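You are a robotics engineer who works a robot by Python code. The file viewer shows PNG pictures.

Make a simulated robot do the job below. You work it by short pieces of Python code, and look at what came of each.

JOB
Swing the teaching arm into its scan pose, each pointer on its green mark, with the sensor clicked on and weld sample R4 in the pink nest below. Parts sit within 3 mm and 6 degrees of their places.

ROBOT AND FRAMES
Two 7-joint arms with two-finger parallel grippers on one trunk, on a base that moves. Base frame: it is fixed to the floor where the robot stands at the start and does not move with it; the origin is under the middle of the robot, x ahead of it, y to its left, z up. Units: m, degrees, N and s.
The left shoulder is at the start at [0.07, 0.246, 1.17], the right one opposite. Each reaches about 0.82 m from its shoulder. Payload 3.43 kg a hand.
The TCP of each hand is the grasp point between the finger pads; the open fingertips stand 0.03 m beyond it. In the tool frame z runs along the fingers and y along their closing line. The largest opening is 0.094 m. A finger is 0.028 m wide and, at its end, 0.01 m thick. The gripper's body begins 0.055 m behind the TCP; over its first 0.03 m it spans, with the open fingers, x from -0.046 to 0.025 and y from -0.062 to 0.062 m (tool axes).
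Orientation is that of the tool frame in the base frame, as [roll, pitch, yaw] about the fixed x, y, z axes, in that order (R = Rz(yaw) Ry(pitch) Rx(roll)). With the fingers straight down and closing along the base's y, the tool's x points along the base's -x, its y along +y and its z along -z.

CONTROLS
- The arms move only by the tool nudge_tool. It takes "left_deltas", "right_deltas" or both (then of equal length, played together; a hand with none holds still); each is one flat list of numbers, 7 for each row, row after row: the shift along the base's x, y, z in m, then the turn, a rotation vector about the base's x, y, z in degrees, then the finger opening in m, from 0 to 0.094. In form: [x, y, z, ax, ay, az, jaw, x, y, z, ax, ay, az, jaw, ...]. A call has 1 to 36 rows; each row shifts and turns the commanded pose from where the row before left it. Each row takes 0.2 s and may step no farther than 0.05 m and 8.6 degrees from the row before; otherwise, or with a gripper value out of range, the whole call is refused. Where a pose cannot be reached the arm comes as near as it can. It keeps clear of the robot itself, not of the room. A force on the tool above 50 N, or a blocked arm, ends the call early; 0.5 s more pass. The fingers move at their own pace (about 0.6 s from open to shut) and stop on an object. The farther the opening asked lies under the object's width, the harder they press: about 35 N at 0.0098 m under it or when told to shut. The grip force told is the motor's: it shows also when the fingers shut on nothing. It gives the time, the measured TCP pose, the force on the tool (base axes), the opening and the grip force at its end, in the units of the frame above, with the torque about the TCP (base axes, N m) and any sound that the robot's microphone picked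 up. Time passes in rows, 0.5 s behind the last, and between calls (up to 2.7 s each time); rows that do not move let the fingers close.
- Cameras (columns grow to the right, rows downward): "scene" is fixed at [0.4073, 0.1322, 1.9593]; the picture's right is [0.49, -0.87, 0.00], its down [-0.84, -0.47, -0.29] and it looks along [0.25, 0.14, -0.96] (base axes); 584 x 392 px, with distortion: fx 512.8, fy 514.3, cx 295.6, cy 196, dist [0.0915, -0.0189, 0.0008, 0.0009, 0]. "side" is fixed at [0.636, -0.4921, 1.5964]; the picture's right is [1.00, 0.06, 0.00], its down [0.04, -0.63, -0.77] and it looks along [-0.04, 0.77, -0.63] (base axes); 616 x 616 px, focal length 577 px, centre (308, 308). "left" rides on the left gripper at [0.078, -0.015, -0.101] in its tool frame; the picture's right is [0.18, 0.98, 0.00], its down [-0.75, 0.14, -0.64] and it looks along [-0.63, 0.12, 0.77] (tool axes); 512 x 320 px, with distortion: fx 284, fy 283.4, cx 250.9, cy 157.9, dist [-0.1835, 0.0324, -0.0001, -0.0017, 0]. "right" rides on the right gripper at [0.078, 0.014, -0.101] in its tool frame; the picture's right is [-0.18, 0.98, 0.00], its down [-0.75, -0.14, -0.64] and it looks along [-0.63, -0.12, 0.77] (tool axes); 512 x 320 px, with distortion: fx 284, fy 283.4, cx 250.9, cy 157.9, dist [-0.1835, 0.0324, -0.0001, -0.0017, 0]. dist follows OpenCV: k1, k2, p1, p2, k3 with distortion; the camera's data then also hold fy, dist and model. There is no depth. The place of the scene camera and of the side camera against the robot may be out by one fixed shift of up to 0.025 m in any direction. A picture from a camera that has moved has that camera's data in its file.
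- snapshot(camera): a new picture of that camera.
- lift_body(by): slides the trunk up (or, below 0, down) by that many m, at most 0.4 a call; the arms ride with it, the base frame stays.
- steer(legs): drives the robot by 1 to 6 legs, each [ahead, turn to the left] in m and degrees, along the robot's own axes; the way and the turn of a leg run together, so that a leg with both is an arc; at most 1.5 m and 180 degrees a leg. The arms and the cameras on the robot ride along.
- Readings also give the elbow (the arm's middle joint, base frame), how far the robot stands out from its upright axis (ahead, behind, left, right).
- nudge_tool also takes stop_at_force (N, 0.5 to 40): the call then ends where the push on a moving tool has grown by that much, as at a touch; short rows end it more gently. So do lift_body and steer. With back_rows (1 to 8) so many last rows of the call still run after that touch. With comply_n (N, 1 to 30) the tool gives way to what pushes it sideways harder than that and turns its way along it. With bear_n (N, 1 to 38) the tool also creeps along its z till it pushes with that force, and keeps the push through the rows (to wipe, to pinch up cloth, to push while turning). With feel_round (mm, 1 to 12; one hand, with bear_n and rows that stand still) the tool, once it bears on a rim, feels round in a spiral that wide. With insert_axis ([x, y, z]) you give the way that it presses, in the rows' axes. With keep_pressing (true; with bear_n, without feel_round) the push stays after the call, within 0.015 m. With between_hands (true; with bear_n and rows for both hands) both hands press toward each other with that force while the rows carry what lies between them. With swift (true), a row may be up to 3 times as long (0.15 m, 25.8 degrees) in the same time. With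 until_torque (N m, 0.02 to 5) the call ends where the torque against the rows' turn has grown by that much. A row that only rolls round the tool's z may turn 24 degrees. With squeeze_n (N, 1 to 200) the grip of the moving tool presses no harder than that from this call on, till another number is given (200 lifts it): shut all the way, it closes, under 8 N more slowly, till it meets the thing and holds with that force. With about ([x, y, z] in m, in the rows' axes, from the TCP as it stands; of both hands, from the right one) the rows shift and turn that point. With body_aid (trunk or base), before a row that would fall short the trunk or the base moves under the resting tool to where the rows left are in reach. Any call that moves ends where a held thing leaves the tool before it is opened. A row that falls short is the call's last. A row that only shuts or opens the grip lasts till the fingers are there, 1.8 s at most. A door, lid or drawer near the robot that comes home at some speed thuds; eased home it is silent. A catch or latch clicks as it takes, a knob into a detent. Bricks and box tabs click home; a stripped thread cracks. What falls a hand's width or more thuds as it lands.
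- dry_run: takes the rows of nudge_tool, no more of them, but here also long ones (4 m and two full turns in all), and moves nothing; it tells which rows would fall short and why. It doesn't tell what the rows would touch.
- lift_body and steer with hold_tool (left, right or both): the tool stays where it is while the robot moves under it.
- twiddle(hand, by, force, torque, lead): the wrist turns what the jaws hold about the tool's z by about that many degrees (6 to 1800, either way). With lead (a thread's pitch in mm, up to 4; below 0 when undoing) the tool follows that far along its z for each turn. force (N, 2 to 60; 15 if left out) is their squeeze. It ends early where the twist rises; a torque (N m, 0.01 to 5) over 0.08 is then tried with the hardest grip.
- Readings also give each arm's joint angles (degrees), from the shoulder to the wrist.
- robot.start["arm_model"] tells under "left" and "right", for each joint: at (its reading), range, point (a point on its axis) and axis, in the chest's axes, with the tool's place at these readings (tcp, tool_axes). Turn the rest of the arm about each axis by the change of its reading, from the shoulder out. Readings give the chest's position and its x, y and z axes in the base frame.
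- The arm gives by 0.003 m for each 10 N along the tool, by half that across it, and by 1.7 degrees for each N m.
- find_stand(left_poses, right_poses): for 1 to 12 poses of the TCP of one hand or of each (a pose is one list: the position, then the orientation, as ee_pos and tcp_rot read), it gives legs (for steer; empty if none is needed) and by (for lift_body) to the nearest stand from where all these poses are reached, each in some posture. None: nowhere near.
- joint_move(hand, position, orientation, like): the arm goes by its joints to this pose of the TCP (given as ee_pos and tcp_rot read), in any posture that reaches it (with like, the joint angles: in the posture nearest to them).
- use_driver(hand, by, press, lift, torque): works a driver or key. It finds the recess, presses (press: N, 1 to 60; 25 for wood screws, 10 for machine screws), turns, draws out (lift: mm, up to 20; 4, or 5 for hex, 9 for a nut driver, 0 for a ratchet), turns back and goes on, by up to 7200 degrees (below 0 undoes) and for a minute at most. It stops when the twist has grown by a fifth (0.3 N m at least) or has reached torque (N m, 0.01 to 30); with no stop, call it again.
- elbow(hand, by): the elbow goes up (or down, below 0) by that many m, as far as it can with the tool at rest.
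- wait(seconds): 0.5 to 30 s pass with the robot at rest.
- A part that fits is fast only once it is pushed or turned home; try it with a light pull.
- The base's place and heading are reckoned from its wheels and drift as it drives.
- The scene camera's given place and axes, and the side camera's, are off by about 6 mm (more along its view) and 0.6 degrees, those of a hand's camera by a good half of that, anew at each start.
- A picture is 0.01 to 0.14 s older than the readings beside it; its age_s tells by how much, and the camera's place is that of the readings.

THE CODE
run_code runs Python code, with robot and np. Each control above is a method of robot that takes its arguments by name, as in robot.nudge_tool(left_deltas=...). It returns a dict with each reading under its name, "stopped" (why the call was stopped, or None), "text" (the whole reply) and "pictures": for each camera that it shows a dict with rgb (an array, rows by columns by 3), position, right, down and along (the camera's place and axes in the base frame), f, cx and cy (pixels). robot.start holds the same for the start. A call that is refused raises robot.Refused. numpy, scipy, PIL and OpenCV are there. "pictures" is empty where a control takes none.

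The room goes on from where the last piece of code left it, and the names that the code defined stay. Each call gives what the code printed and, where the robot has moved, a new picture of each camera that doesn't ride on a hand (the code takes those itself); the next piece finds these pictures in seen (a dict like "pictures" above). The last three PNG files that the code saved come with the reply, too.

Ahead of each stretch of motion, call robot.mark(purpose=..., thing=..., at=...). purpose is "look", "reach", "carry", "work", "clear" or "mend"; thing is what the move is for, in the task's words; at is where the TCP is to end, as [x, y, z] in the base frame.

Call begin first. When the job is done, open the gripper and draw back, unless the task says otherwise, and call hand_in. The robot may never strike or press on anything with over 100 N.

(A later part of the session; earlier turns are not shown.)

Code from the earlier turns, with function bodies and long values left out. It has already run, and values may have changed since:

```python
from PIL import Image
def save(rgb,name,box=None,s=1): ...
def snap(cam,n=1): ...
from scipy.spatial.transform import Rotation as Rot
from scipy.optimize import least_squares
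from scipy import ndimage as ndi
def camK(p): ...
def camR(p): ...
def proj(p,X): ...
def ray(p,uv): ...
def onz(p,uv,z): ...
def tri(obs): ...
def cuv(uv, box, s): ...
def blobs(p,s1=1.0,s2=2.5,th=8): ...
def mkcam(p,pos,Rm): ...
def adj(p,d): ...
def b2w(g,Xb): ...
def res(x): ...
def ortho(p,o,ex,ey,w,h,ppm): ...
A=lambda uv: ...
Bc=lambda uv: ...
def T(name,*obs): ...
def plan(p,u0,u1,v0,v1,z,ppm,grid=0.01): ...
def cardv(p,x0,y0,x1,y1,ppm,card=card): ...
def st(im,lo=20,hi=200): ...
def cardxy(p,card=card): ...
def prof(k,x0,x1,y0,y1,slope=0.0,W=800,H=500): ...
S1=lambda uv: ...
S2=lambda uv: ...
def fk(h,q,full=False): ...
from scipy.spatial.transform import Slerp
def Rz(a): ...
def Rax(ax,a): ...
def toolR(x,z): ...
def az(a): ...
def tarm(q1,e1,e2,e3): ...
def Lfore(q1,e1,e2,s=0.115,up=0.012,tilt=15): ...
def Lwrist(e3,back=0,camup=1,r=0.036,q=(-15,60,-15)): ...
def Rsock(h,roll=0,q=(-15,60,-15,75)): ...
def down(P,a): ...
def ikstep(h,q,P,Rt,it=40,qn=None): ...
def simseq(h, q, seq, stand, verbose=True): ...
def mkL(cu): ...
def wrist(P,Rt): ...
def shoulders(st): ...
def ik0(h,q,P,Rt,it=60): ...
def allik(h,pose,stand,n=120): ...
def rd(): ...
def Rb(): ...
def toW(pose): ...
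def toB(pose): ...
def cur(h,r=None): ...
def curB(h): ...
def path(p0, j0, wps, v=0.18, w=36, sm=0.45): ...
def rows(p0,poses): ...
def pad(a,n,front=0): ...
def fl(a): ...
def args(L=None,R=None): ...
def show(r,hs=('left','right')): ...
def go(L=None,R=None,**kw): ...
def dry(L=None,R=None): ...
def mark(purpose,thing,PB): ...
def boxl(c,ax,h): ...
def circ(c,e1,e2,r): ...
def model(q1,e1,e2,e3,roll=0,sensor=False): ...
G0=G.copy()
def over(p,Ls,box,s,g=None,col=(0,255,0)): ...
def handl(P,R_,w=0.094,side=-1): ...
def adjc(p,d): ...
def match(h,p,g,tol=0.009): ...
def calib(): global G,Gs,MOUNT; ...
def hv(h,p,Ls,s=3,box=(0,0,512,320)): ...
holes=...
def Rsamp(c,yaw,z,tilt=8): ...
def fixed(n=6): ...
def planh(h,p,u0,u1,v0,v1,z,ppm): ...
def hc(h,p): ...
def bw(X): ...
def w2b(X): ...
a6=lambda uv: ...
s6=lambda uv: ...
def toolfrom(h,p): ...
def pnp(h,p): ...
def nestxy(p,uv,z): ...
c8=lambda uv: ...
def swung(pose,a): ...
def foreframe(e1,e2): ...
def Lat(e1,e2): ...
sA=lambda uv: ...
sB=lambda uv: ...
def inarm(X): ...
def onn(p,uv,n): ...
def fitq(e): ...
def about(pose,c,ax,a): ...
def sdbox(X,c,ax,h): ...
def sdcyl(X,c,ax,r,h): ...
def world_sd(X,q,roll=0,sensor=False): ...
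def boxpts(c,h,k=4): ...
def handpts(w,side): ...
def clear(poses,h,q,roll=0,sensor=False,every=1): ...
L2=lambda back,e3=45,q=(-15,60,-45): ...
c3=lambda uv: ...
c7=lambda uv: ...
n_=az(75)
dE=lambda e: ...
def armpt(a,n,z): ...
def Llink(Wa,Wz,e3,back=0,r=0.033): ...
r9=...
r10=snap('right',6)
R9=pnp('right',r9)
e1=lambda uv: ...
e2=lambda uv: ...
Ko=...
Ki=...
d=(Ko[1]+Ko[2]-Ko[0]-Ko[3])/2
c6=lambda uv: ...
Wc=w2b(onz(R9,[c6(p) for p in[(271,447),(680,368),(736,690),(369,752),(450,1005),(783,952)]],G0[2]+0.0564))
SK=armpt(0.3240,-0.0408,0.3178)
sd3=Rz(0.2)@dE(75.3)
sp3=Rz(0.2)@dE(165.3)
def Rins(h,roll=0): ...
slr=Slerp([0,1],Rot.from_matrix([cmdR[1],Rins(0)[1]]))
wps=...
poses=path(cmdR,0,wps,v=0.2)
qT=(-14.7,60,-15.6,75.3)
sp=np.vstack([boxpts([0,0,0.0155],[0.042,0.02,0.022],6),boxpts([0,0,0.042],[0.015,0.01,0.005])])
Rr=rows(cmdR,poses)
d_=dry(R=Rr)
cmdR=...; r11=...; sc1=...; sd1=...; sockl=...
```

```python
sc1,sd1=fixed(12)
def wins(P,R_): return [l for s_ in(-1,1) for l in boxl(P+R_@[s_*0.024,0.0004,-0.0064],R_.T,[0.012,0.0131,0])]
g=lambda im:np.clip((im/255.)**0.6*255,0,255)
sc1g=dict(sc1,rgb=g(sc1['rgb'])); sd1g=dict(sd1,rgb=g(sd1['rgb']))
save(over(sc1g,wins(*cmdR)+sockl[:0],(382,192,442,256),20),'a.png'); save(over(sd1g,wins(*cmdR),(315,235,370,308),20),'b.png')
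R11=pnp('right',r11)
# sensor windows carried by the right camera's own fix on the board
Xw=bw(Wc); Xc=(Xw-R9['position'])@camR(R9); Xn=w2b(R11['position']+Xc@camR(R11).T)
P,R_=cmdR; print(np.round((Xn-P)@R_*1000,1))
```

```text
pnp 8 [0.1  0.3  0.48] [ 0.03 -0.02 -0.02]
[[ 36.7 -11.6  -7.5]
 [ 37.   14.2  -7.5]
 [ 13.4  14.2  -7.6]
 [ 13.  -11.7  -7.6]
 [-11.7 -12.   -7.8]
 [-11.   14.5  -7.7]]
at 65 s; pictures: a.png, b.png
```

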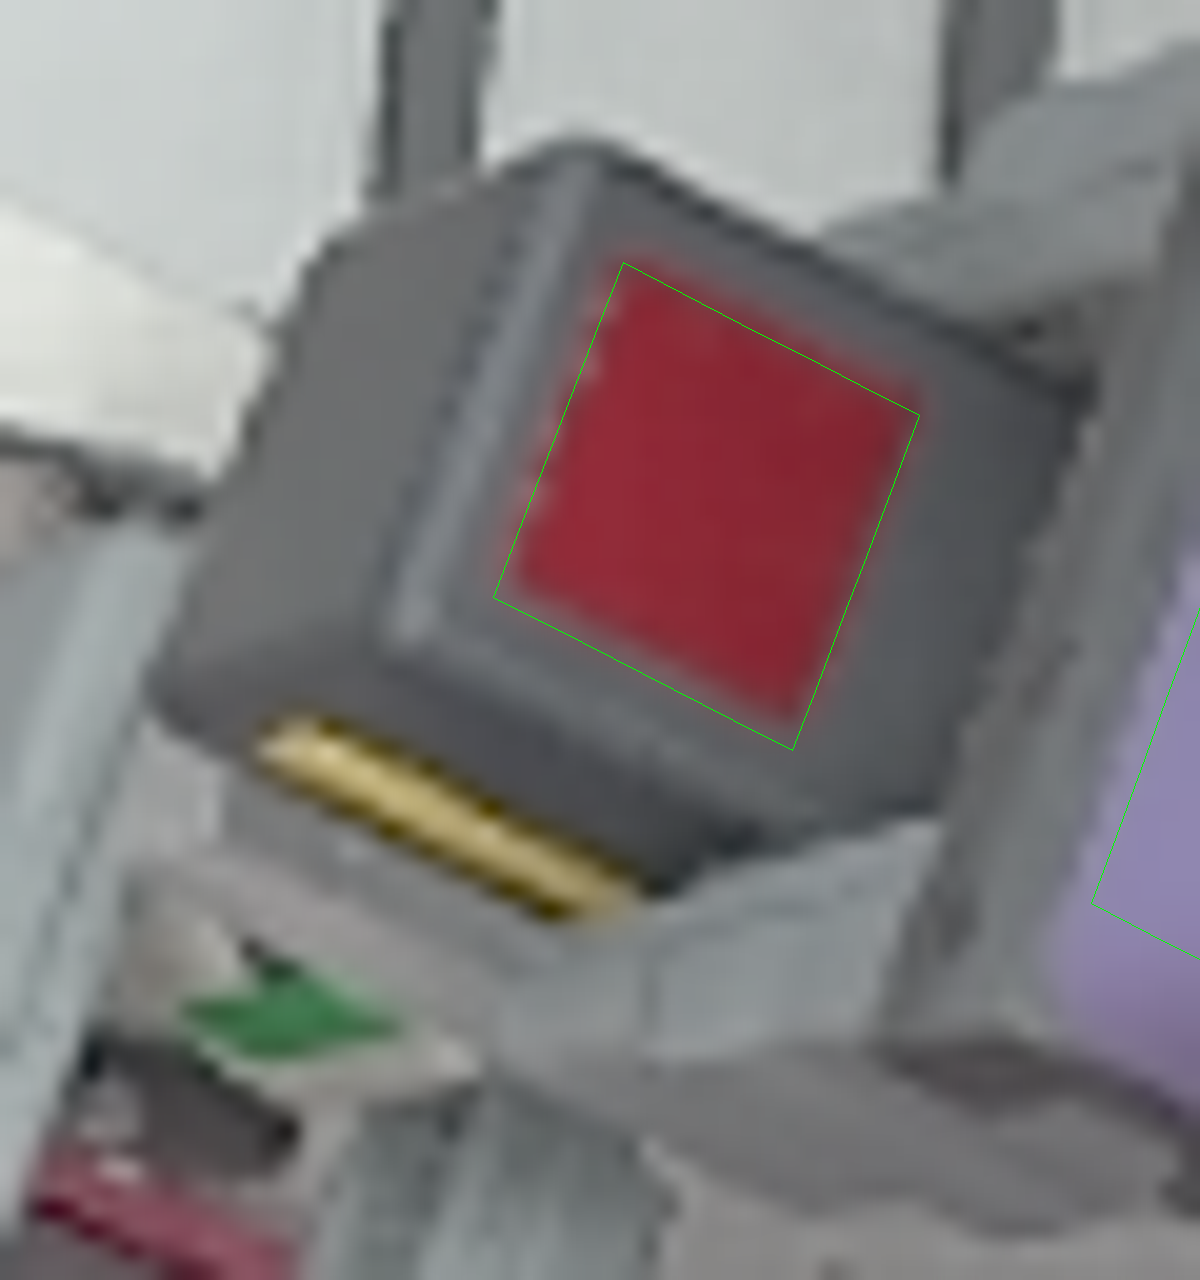

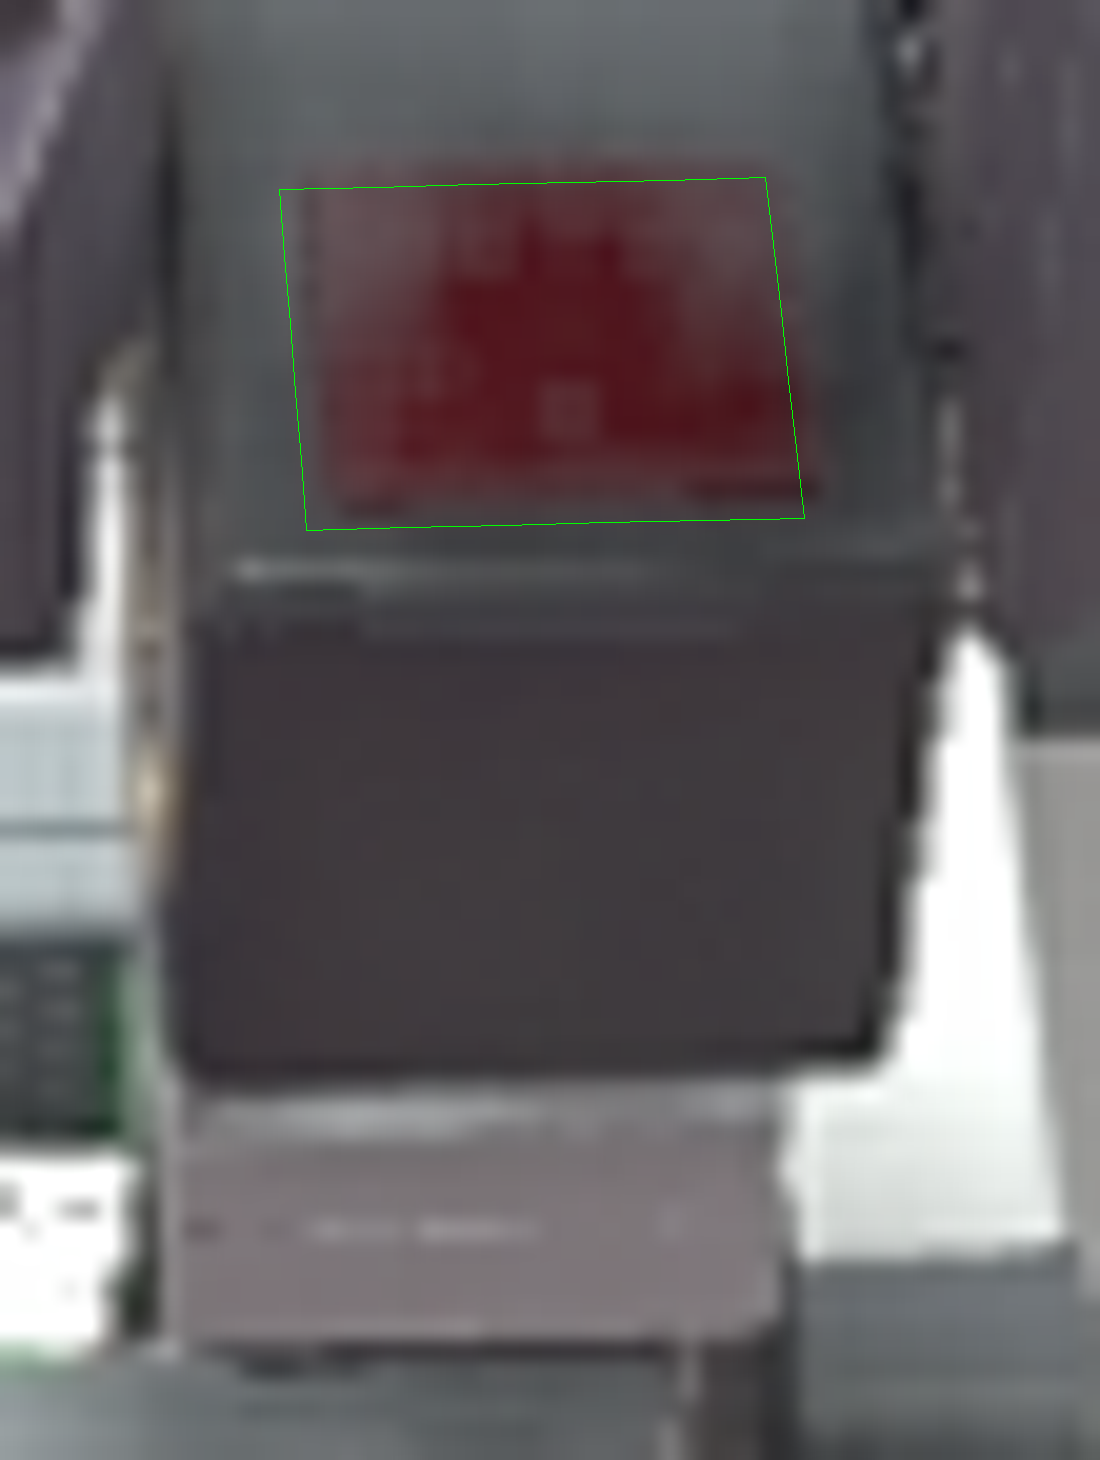

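```python
corr=-0.0011*cmdR[1][:,1]-0.0006*cmdR[1][:,0]
def Rin2(h,roll=0):
    P,R_=Rins(h); c=SK+corr+(0.0375+h)*sd3; return about((P+corr,R_),c,sd3,roll)
hs=[0.019,0.015,0.012,0.0095,0.007,0.0045,0.002,-0.0005,-0.003,-0.005,-0.007]
Rr=rows(cmdR,[Rin2(h)+(0,) for h in hs])
mark('work','sensor',Rins(0)[0]); r=go(R=Rr,stop_at_force=16); show(r,['left']); print(r['text'])
P,R_=curB('right'); print('h',((P-SK)@sd3-0.0375)*1000,'lat',(P-Rin2(0)[0])@R_*1000)
sc1,sd1=fixed(6); l9=snap('left',3)
sc1g=dict(sc1,rgb=g(sc1['rgb'])); sd1g=dict(sd1,rgb=g(sd1['rgb']))
save(over(sc1g,wins(*Rins(0))+sockl,(375,192,442,262),16),'a.png'); save(over(sd1g,wins(*Rins(0))+sockl,(310,235,370,315),16),'b.png')
```

```text
t 68.7 stopped: stopped in row 11 (right hand): the force on the tool changed by as much as was asked; the commanded pose now lies on the row's line, as far along as the tool got {'heard': 'snap'}
right B [518.5  62.4 352.6] x [-0.932  0.247  0.264] z [-0.254  0.071 -0.965] F [ 2.2  2.1 -1.5] T [ 0.04  0.04 -0.02] w 0.0458 g 35.5 q [136.1, 49.4, 65.4, 107.4, 97.5, 94.6, -49.7]
t 68.7 stopped: stopped in row 11 (right hand): the force on the tool changed by as much as was asked; the commanded pose now lies on the row's line, as far along as the tool got {'heard': 'snap'}
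left B [489.4  52.5 272.1] x [-0.256  0.069 -0.964] z [0.255 0.967 0.002] F [-1.8 -0.5  0.6] T [-0.08  0.05 -0.34] w 0.0363 g 35.2 q [114.8, -4.8, 61.5, 115.6, -128.3, -113.2, 148.6]
clock: 68.7
left_ee_pos: [0.614, 0.0834, 1.1442]
left_tcp_rot: [89.6, 74.6, 95.1]
left_contact_force: [-1.1, 1.5, 0.6]
left_ft_torque: [0.02, 0.09, -0.34]
left_width: 0.0363
left_grasp_force: 35.2
left_joint angles: [114.8, -4.8, 61.5, 115.6, -128.3, -113.2, 148.6]
left_elbow: [0.3829, 0.3361, 1.339]
right_ee_pos: [0.6334, 0.0596, 1.2247]
right_tcp_rot: [179.8, -15.3, 95.4]
right_contact_force: [2.7, -1.3, -1.5]
right_ft_torque: [0.05, -0.02, -0.02]
right_width: 0.0458
right_grasp_force: 35.5
right_joint angles: [136.1, 49.4, 65.4, 107.4, 97.5, 94.6, -49.7]
right_elbow: [0.5222, -0.3033, 1.3738]
right joints allow a turn about the tool's z of: [220.0, -120.0]
trunk travel left (down, up): [-0.812, 0.028]
robot x, y, heading: [0.1495, 0.0296, 22.0]
stands out: [0.511, 0.272, 0.309, 0.524]
chest position: [0.1469, 0.0285, 1.2321]
chest axes: [[0.927, 0.375, -0.0004], [-0.375, 0.927, 0.0], [0.0003, 0.0001, 1.0]]
heard: snap
stopped in row 11 (right hand): the force on the tool changed by as much as was asked; the commanded pose now lies on the row's line, as far along as the tool got
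h -0.8633191483630037 lat [-1.992   0.1621  0.8431]
at 69 s; pictures: scene, side, a.png, b.png
```

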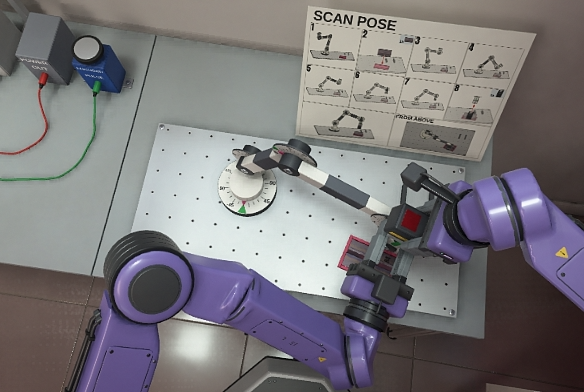

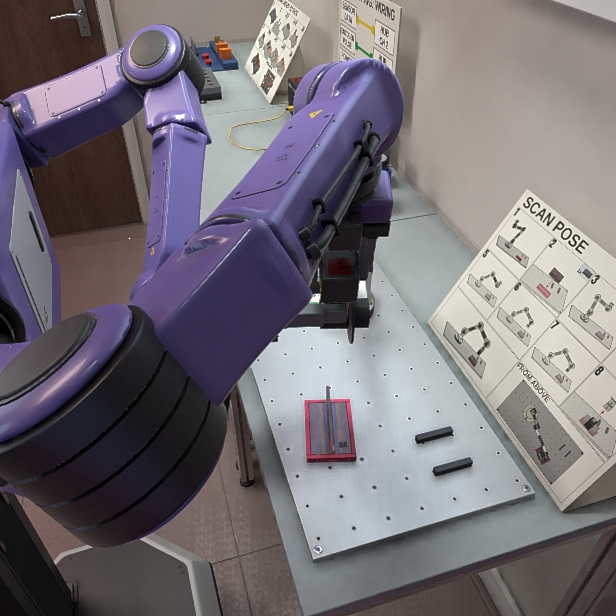

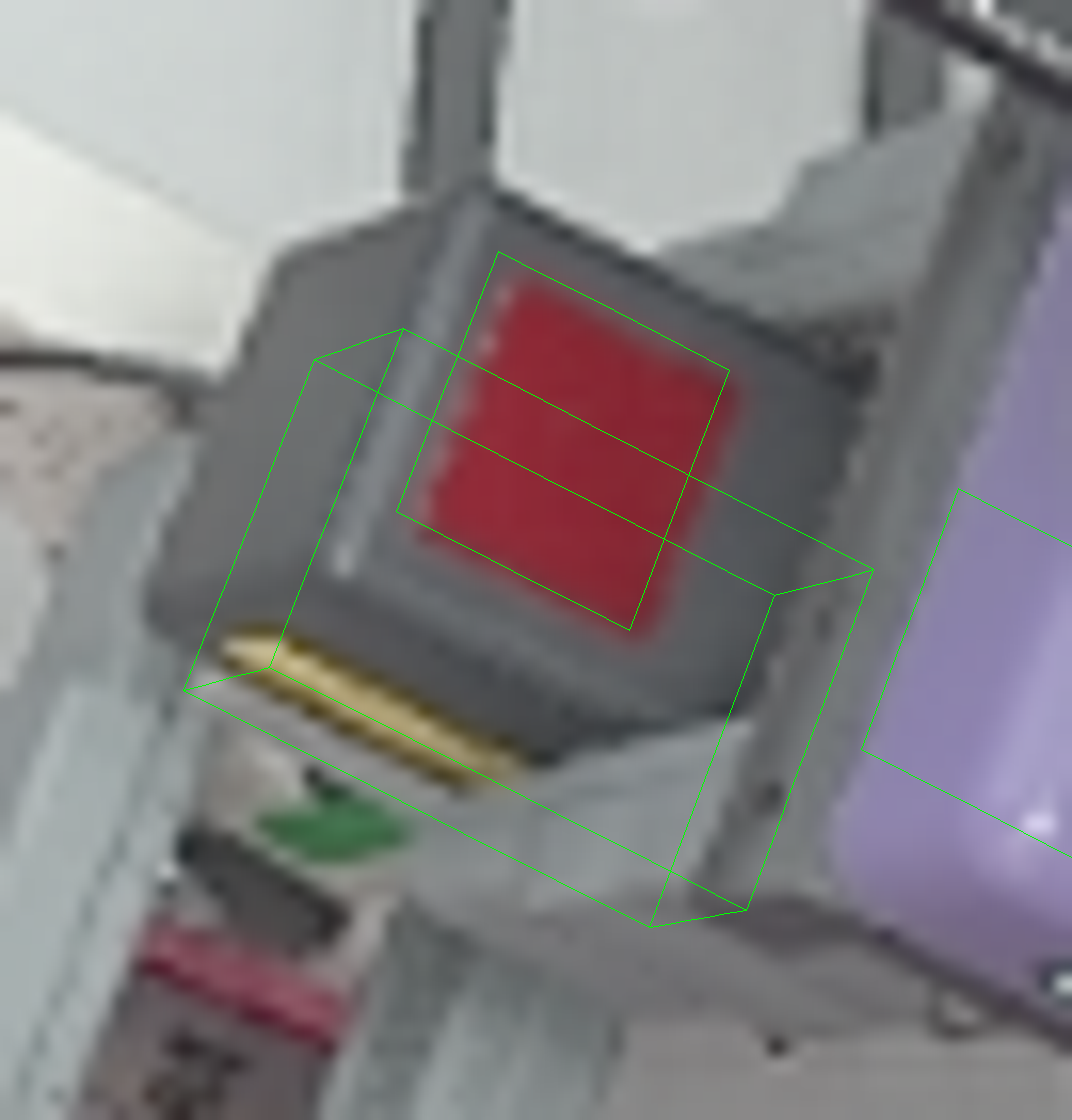

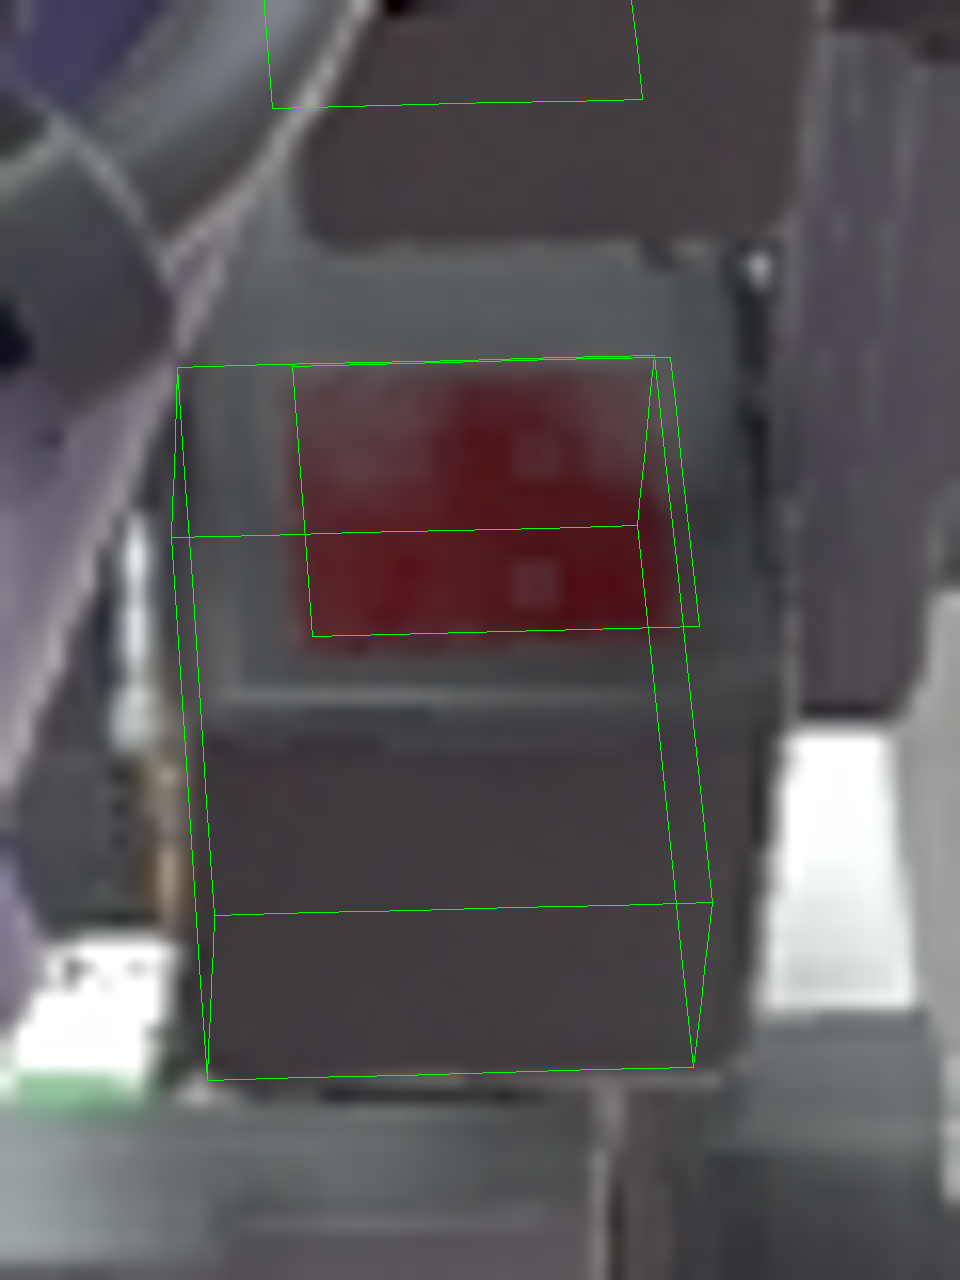

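```python
p0=curB('right'); mark('work','sensor',p0[0])
Rr=rows(p0,[(p0[0]+sd3*h,p0[1],0) for h in(0.0012,0.0024,0.0036,0.0048)])
r=go(R=Rr,stop_at_force=6); show(r,['left'])
print('rise',(curB('right')[0]-p0[0])@sd3*1000)
```

```text
t 70.1 stopped: stopped in row 4 (right hand): the force on the tool changed by as much as was asked; the commanded pose now lies on the row's line, as far along as the tool got {'heard': 'pop'}
right B [517.2  61.5 353.6] x [-0.933  0.249  0.259] z [-0.249  0.07  -0.966] F [-0.6 -0.3 -0.6] T [ 0.03 -0.04 -0.01] w 0.0458 g 34.8 q [136.2, 49.3, 65.4, 107.3, 97.4, 95.0, -49.8]
t 70.1 stopped: stopped in row 4 (right hand): the force on the tool changed by as much as was asked; the commanded pose now lies on the row's line, as far along as the tool got {'heard': 'pop'}
left B [489.3  52.1 272.1] x [-0.256  0.069 -0.964] z [0.255 0.967 0.002] F [-1.5 -1.2  1.7] T [0.08 0.02 0.  ] w 0.0362 g 34.8 q [114.8, -4.8, 61.5, 115.6, -128.2, -113.2, 148.6]
rise 0.7086213422288948
at 70 s; pictures: scene, side
```

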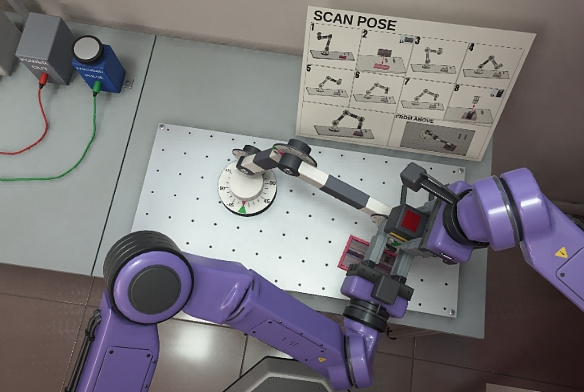

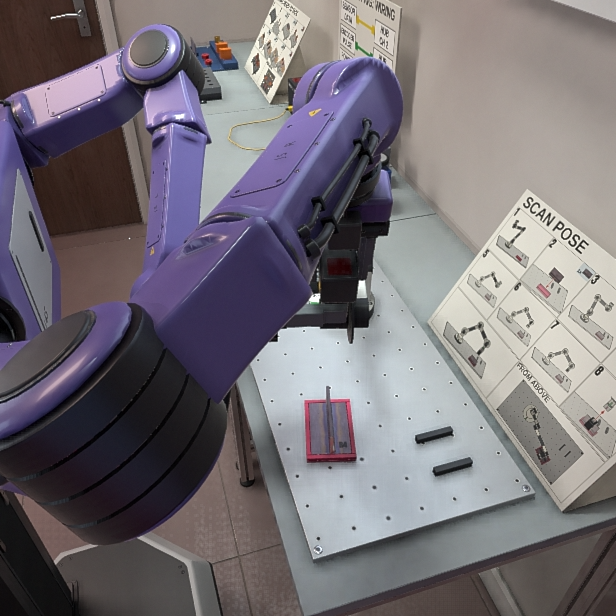

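```python
p0=curB('right'); mark('mend','sensor',Rins(0)[0])
Rr=rows(p0,[(p0[0]-sd3*h,p0[1],0) for h in(0.0015,0.003,0.0045,0.006,0.0075,0.009)])
r=go(R=Rr,stop_at_force=15); show(r,['left'])
print('sink',(p0[0]-curB('right')[0])@sd3*1000)
```

```text
t 72.1 stopped: stopped in row 6 (right hand): the force on the tool changed by as much as was asked; the commanded pose now lies on the row's line, as far along as the tool got {}
right B [517.2  60.7 352.5] x [-0.933  0.249  0.261] z [-0.25   0.072 -0.965] F [ 0.1 -1.4 -0.5] T [-0.    0.02  0.  ] w 0.0458 g 35.4 q [135.9, 49.3, 65.4, 107.4, 97.4, 94.6, -49.6]
t 72.1 stopped: stopped in row 6 (right hand): the force on the tool changed by as much as was asked; the commanded pose now lies on the row's line, as far along as the tool got {}
left B [488.9  51.8 270.1] x [-0.261  0.071 -0.963] z [0.258 0.966 0.001] F [ 1.  -1.  -1.1] T [-0.1   0.04 -0.21] w 0.0359 g 35.0 q [114.8, -4.8, 61.3, 115.7, -128.4, -113.2, 148.6]
sink 1.0074684331377237
at 72 s; pictures: scene, side
```

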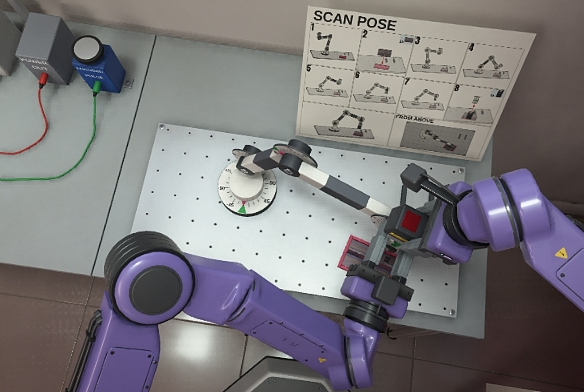

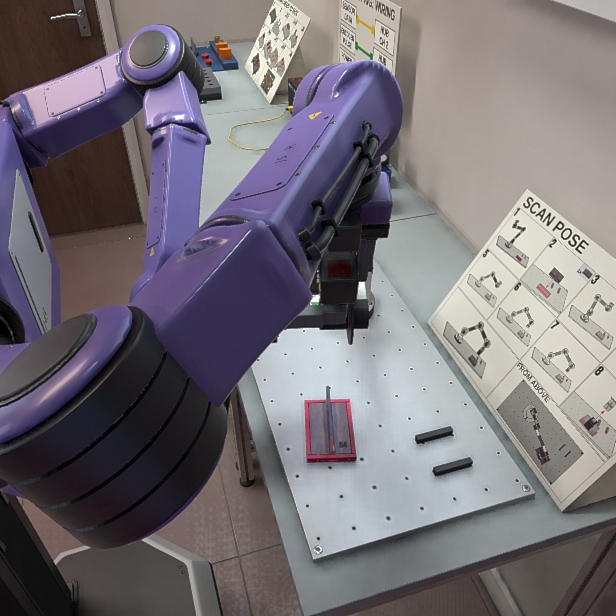

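```python
print(rd()['text'][-420:])
sc2,sd2=fixed(12); l10=snap('left',4); r12=snap('right',4)
def reg(A_,B_,box):
    x0,y0,x1,y1=box; ys,xs=np.mgrid[y0:y1,x0:x1]
    a=np.stack([ndi.gaussian_filter(A_[...,c],0.7) for c in range(3)],-1); b=np.stack([ndi.gaussian_filter(B_[...,c],0.7) for c in range(3)],-1)
    f=lambda d:(np.stack([ndi.map_coordinates(b[...,c],[ys+d[1],xs+d[0]],order=3) for c in range(3)],-1)*d[2]+d[3]-a[ys,xs]).ravel()
    s=least_squares(f,[0,0,1,0],diff_step=None,x_scale=[1,1,.1,5]); return np.round(s.x[:2],2)
for nm,A_,B_,box in [('scene window',sc1,sc2,(399,207,423,233)),('scene label',sc1,sc2,(387,229,405,240)),('scene green',sc1,sc2,(389,241,402,248)),('scene sleeve',sc1,sc2,(322,172,372,212)),('side sensor bottom',sd1,sd2,(326,296,354,305)),('side window',sd1,sd2,(326,256,355,281)),('side disk',sd1,sd2,(345,328,360,346)),('side hub',sd1,sd2,(358,295,374,330))]:
    print(nm,reg(A_['rgb'],B_['rgb'],box))
for nm,p in(('scene',sc2),('side',sd2)):
    print(nm,[np.round(proj(p,bw(SK+0.001*e))[0]-proj(p,bw(SK))[0],2) for e in(sd3,sp3,n_)])
cr=lambda p,b:np.asarray(Image.fromarray(g(p['rgb']).astype(np.uint8)).crop(b).resize(((b[2]-b[0])*13,(b[3]-b[1])*13),Image.BICUBIC))
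save(np.hstack([cr(sc1,(375,200,435,262)),cr(sc2,(375,200,435,262))]),'a.png')
save(np.hstack([cr(sd1,(315,250,378,348)),cr(sd2,(315,250,378,348))]),'b.png')
save(np.vstack([l10['rgb'],r12['rgb']]),'c.png',None,2.2)
```

```text
]
trunk travel left (down, up): [-0.812, 0.028]
robot x, y, heading: [0.1495, 0.0296, 22.0]
stands out: [0.511, 0.272, 0.309, 0.525]
chest position: [0.1462, 0.0273, 1.2317]
chest axes: [[0.927, 0.3751, 0.0003], [-0.3751, 0.927, 0.0008], [0.0, -0.0009, 1.0]]
stopped in row 6 (right hand): the force on the tool changed by as much as was asked; the commanded pose now lies on the row's line, as far along as the tool got
scene window [-0.02  0.8 ]
scene label [0.01 0.64]
scene green [-0.04  0.76]
scene sleeve [0.15 0.58]
side sensor bottom [-0.88  1.01]
side window [-0.45  1.23]
side disk [-0.77  0.9 ]
side hub [-0.66  0.93]
scene [array([ 0.3 , -0.08]), array([-0.57, -0.29]), array([ 0.23, -0.59])]
side [array([ 0.04, -0.54]), array([-0.06, -0.66]), array([ 0.85, -0.02])]
at 72 s; pictures: a.png, b.png, c.png
```

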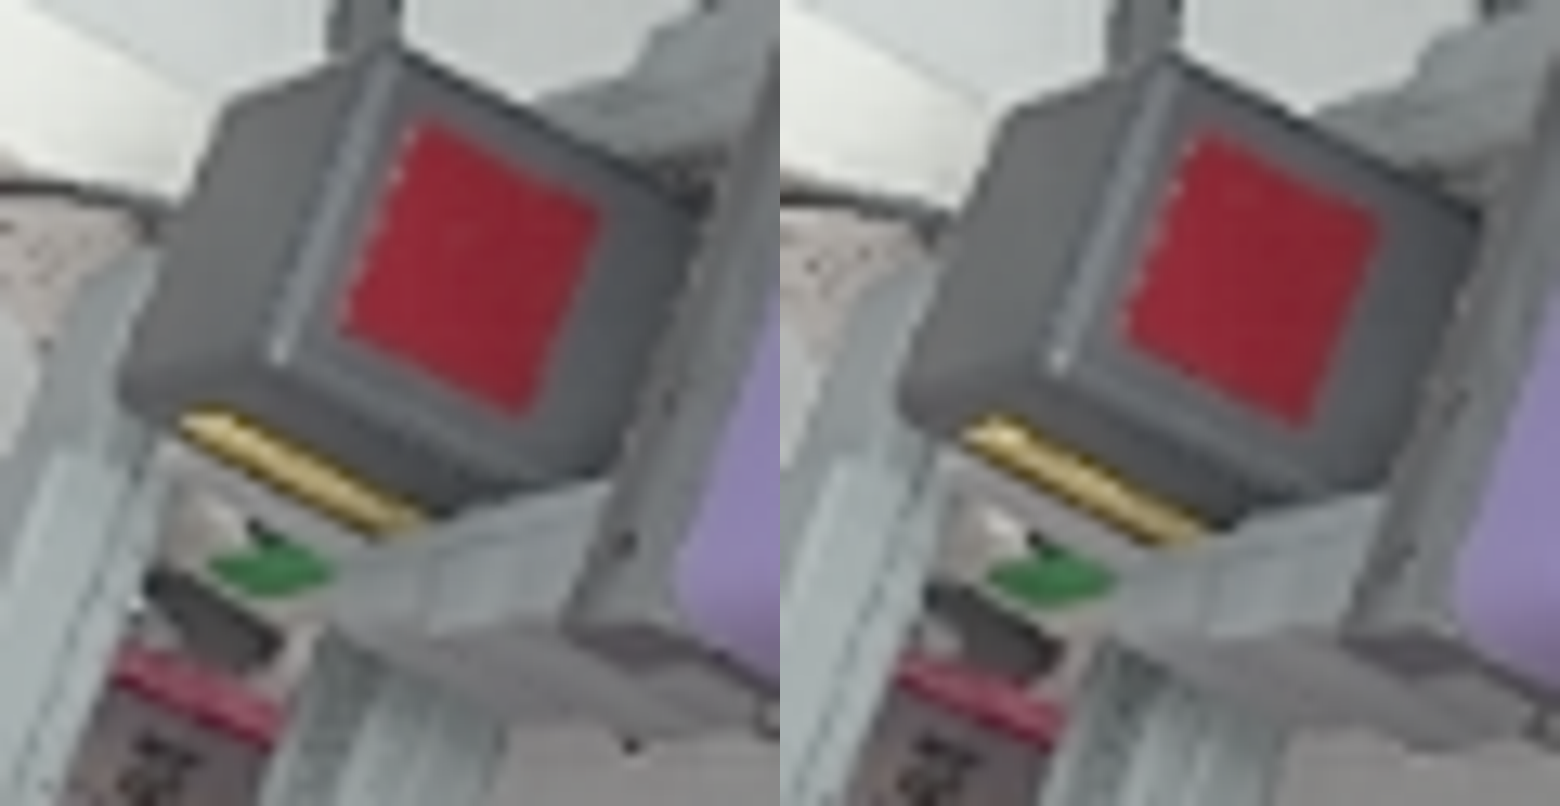

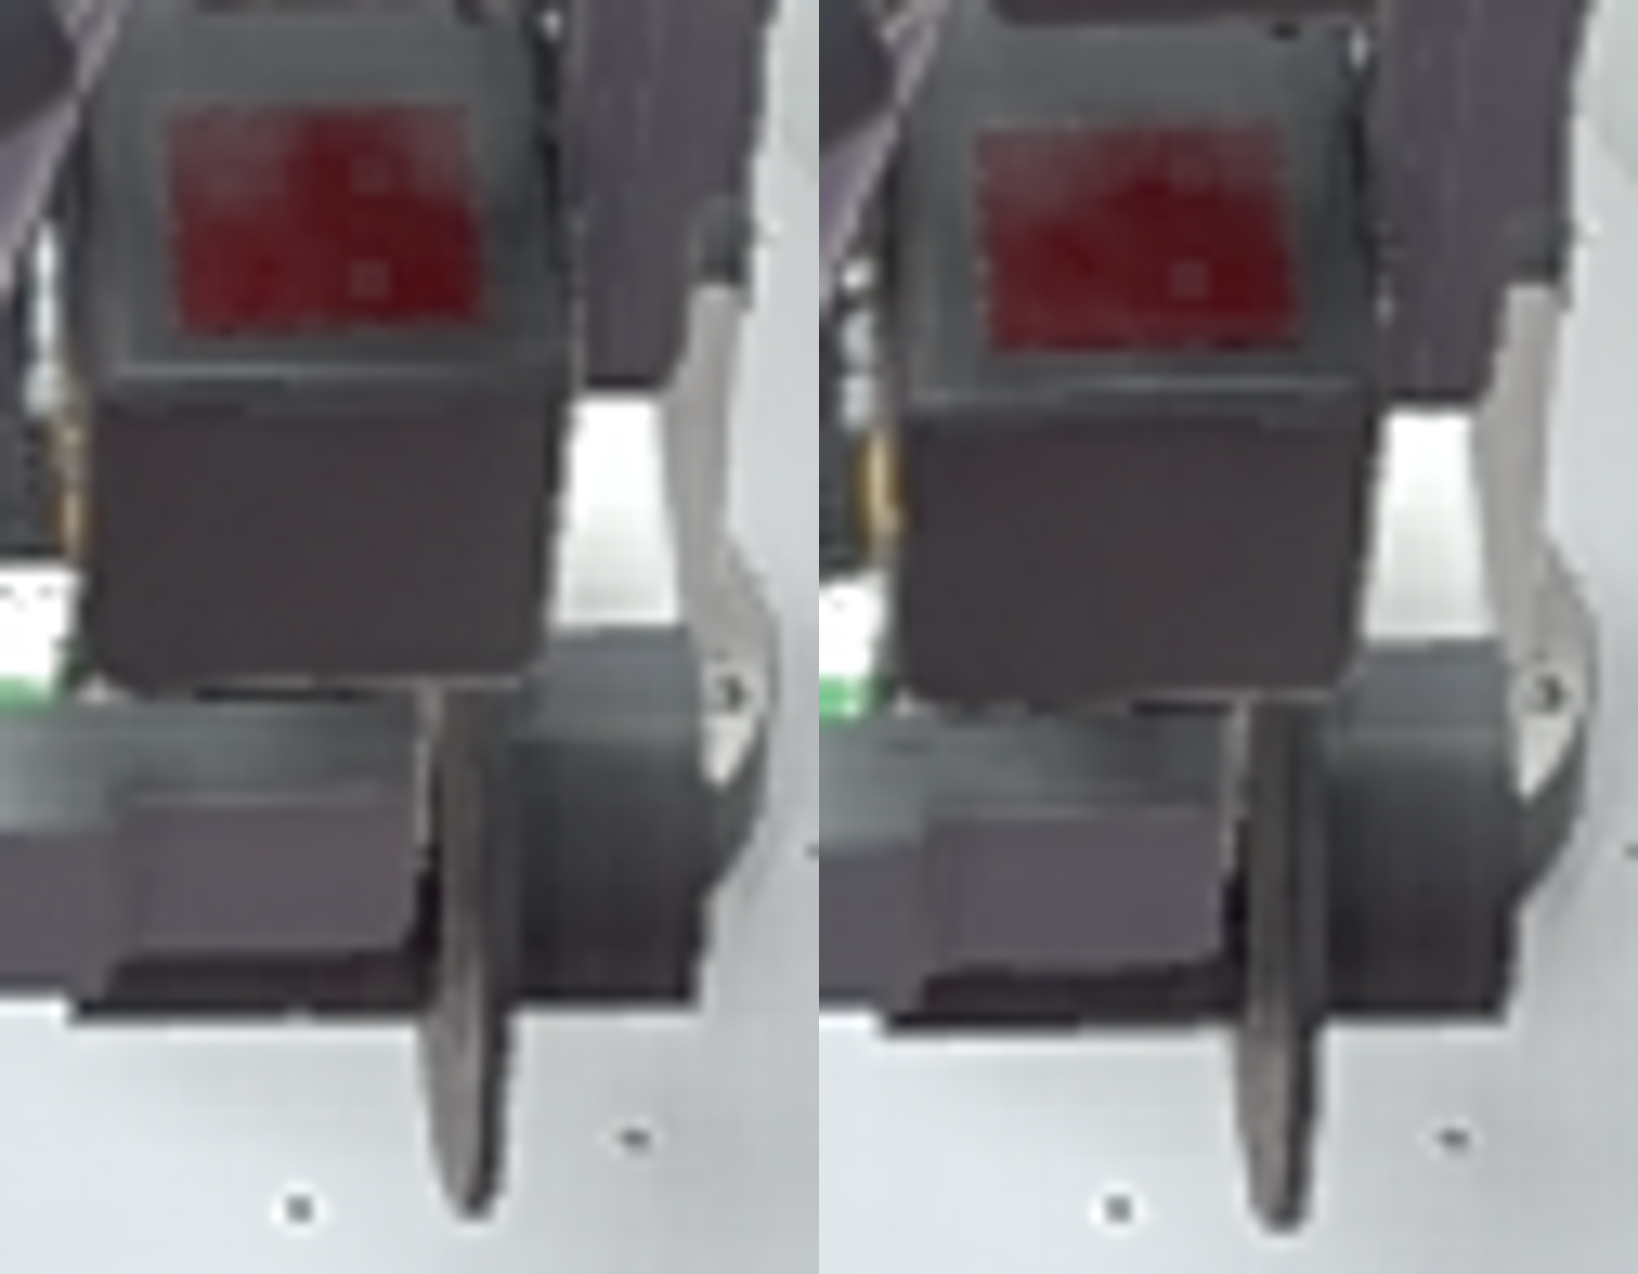

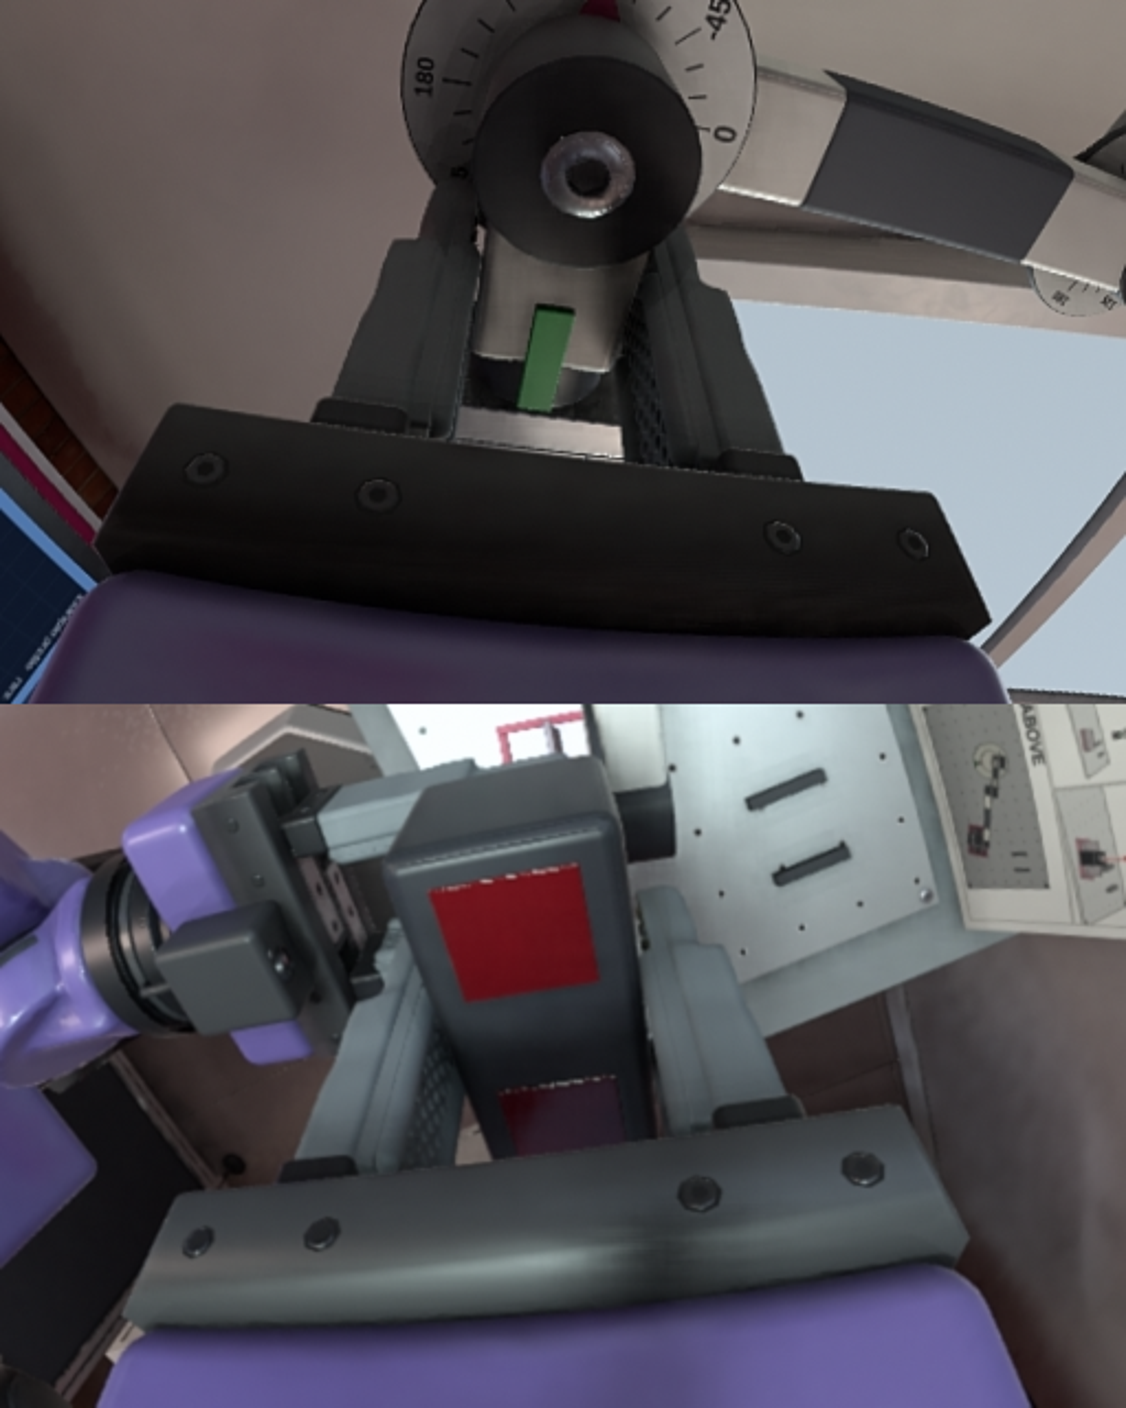

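```python
p0=curB('right'); axr=dE(74.8); c=p0[0]+0.0004*p0[1][:,1]
angs=[1.5,5,11,18,25,32,39,46,53,60,67,74,81,86.5,89.5,90.5]
seq=[]
for i,a in enumerate(angs):
    P,R_=about(p0,c,axr,a); seq.append((P-axr*0.002*min(1,(i+1)/2),R_,0))
Rr=rows(p0,seq); d_=dry(R=Rr)
if 'every row is in reach' in d_['text']:
    mark('work','teaching arm roll joint',seq[-1][0]); r=go(R=Rr,until_torque=1.0); show(r,['left']); cmdR=seq[-1][:2]
    sc2,sd2=fixed(6); l10=snap('left',4); r12=snap('right',4)
    save(np.vstack([l10['rgb'],r12['rgb']]),'c.png',None,2.4)
    save(np.hstack([cr(sc2,(370,190,435,270)),cr(sd2,(310,245,375,325))]),'a.png')
```

```text
16 rows: every row is in reach
t 76.0 stopped: None {'heard': 'click, click, click, click'}
right B [517.2  62.7 351.5] x [-0.248 -0.969 -0.014] z [-0.26   0.08  -0.962] F [-1.8  4.4  4.5] T [ 0.11  0.26 -0.1 ] w 0.0458 g 35.0 q [133.7, 50.2, 68.0, 107.7, 95.6, 95.0, -139.5]
t 76.0 stopped: None {'heard': 'click, click, click, click'}
left B [488.7  51.3 270. ] x [-0.264  0.072 -0.962] z [0.26  0.966 0.   ] F [ 2.4 -2.6 -2.2] T [-0.06  0.12 -0.41] w 0.0363 g 35.1 q [114.9, -4.9, 61.2, 115.8, -128.5, -113.1, 148.4]
at 76 s; pictures: scene, side, c.png, a.png
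```

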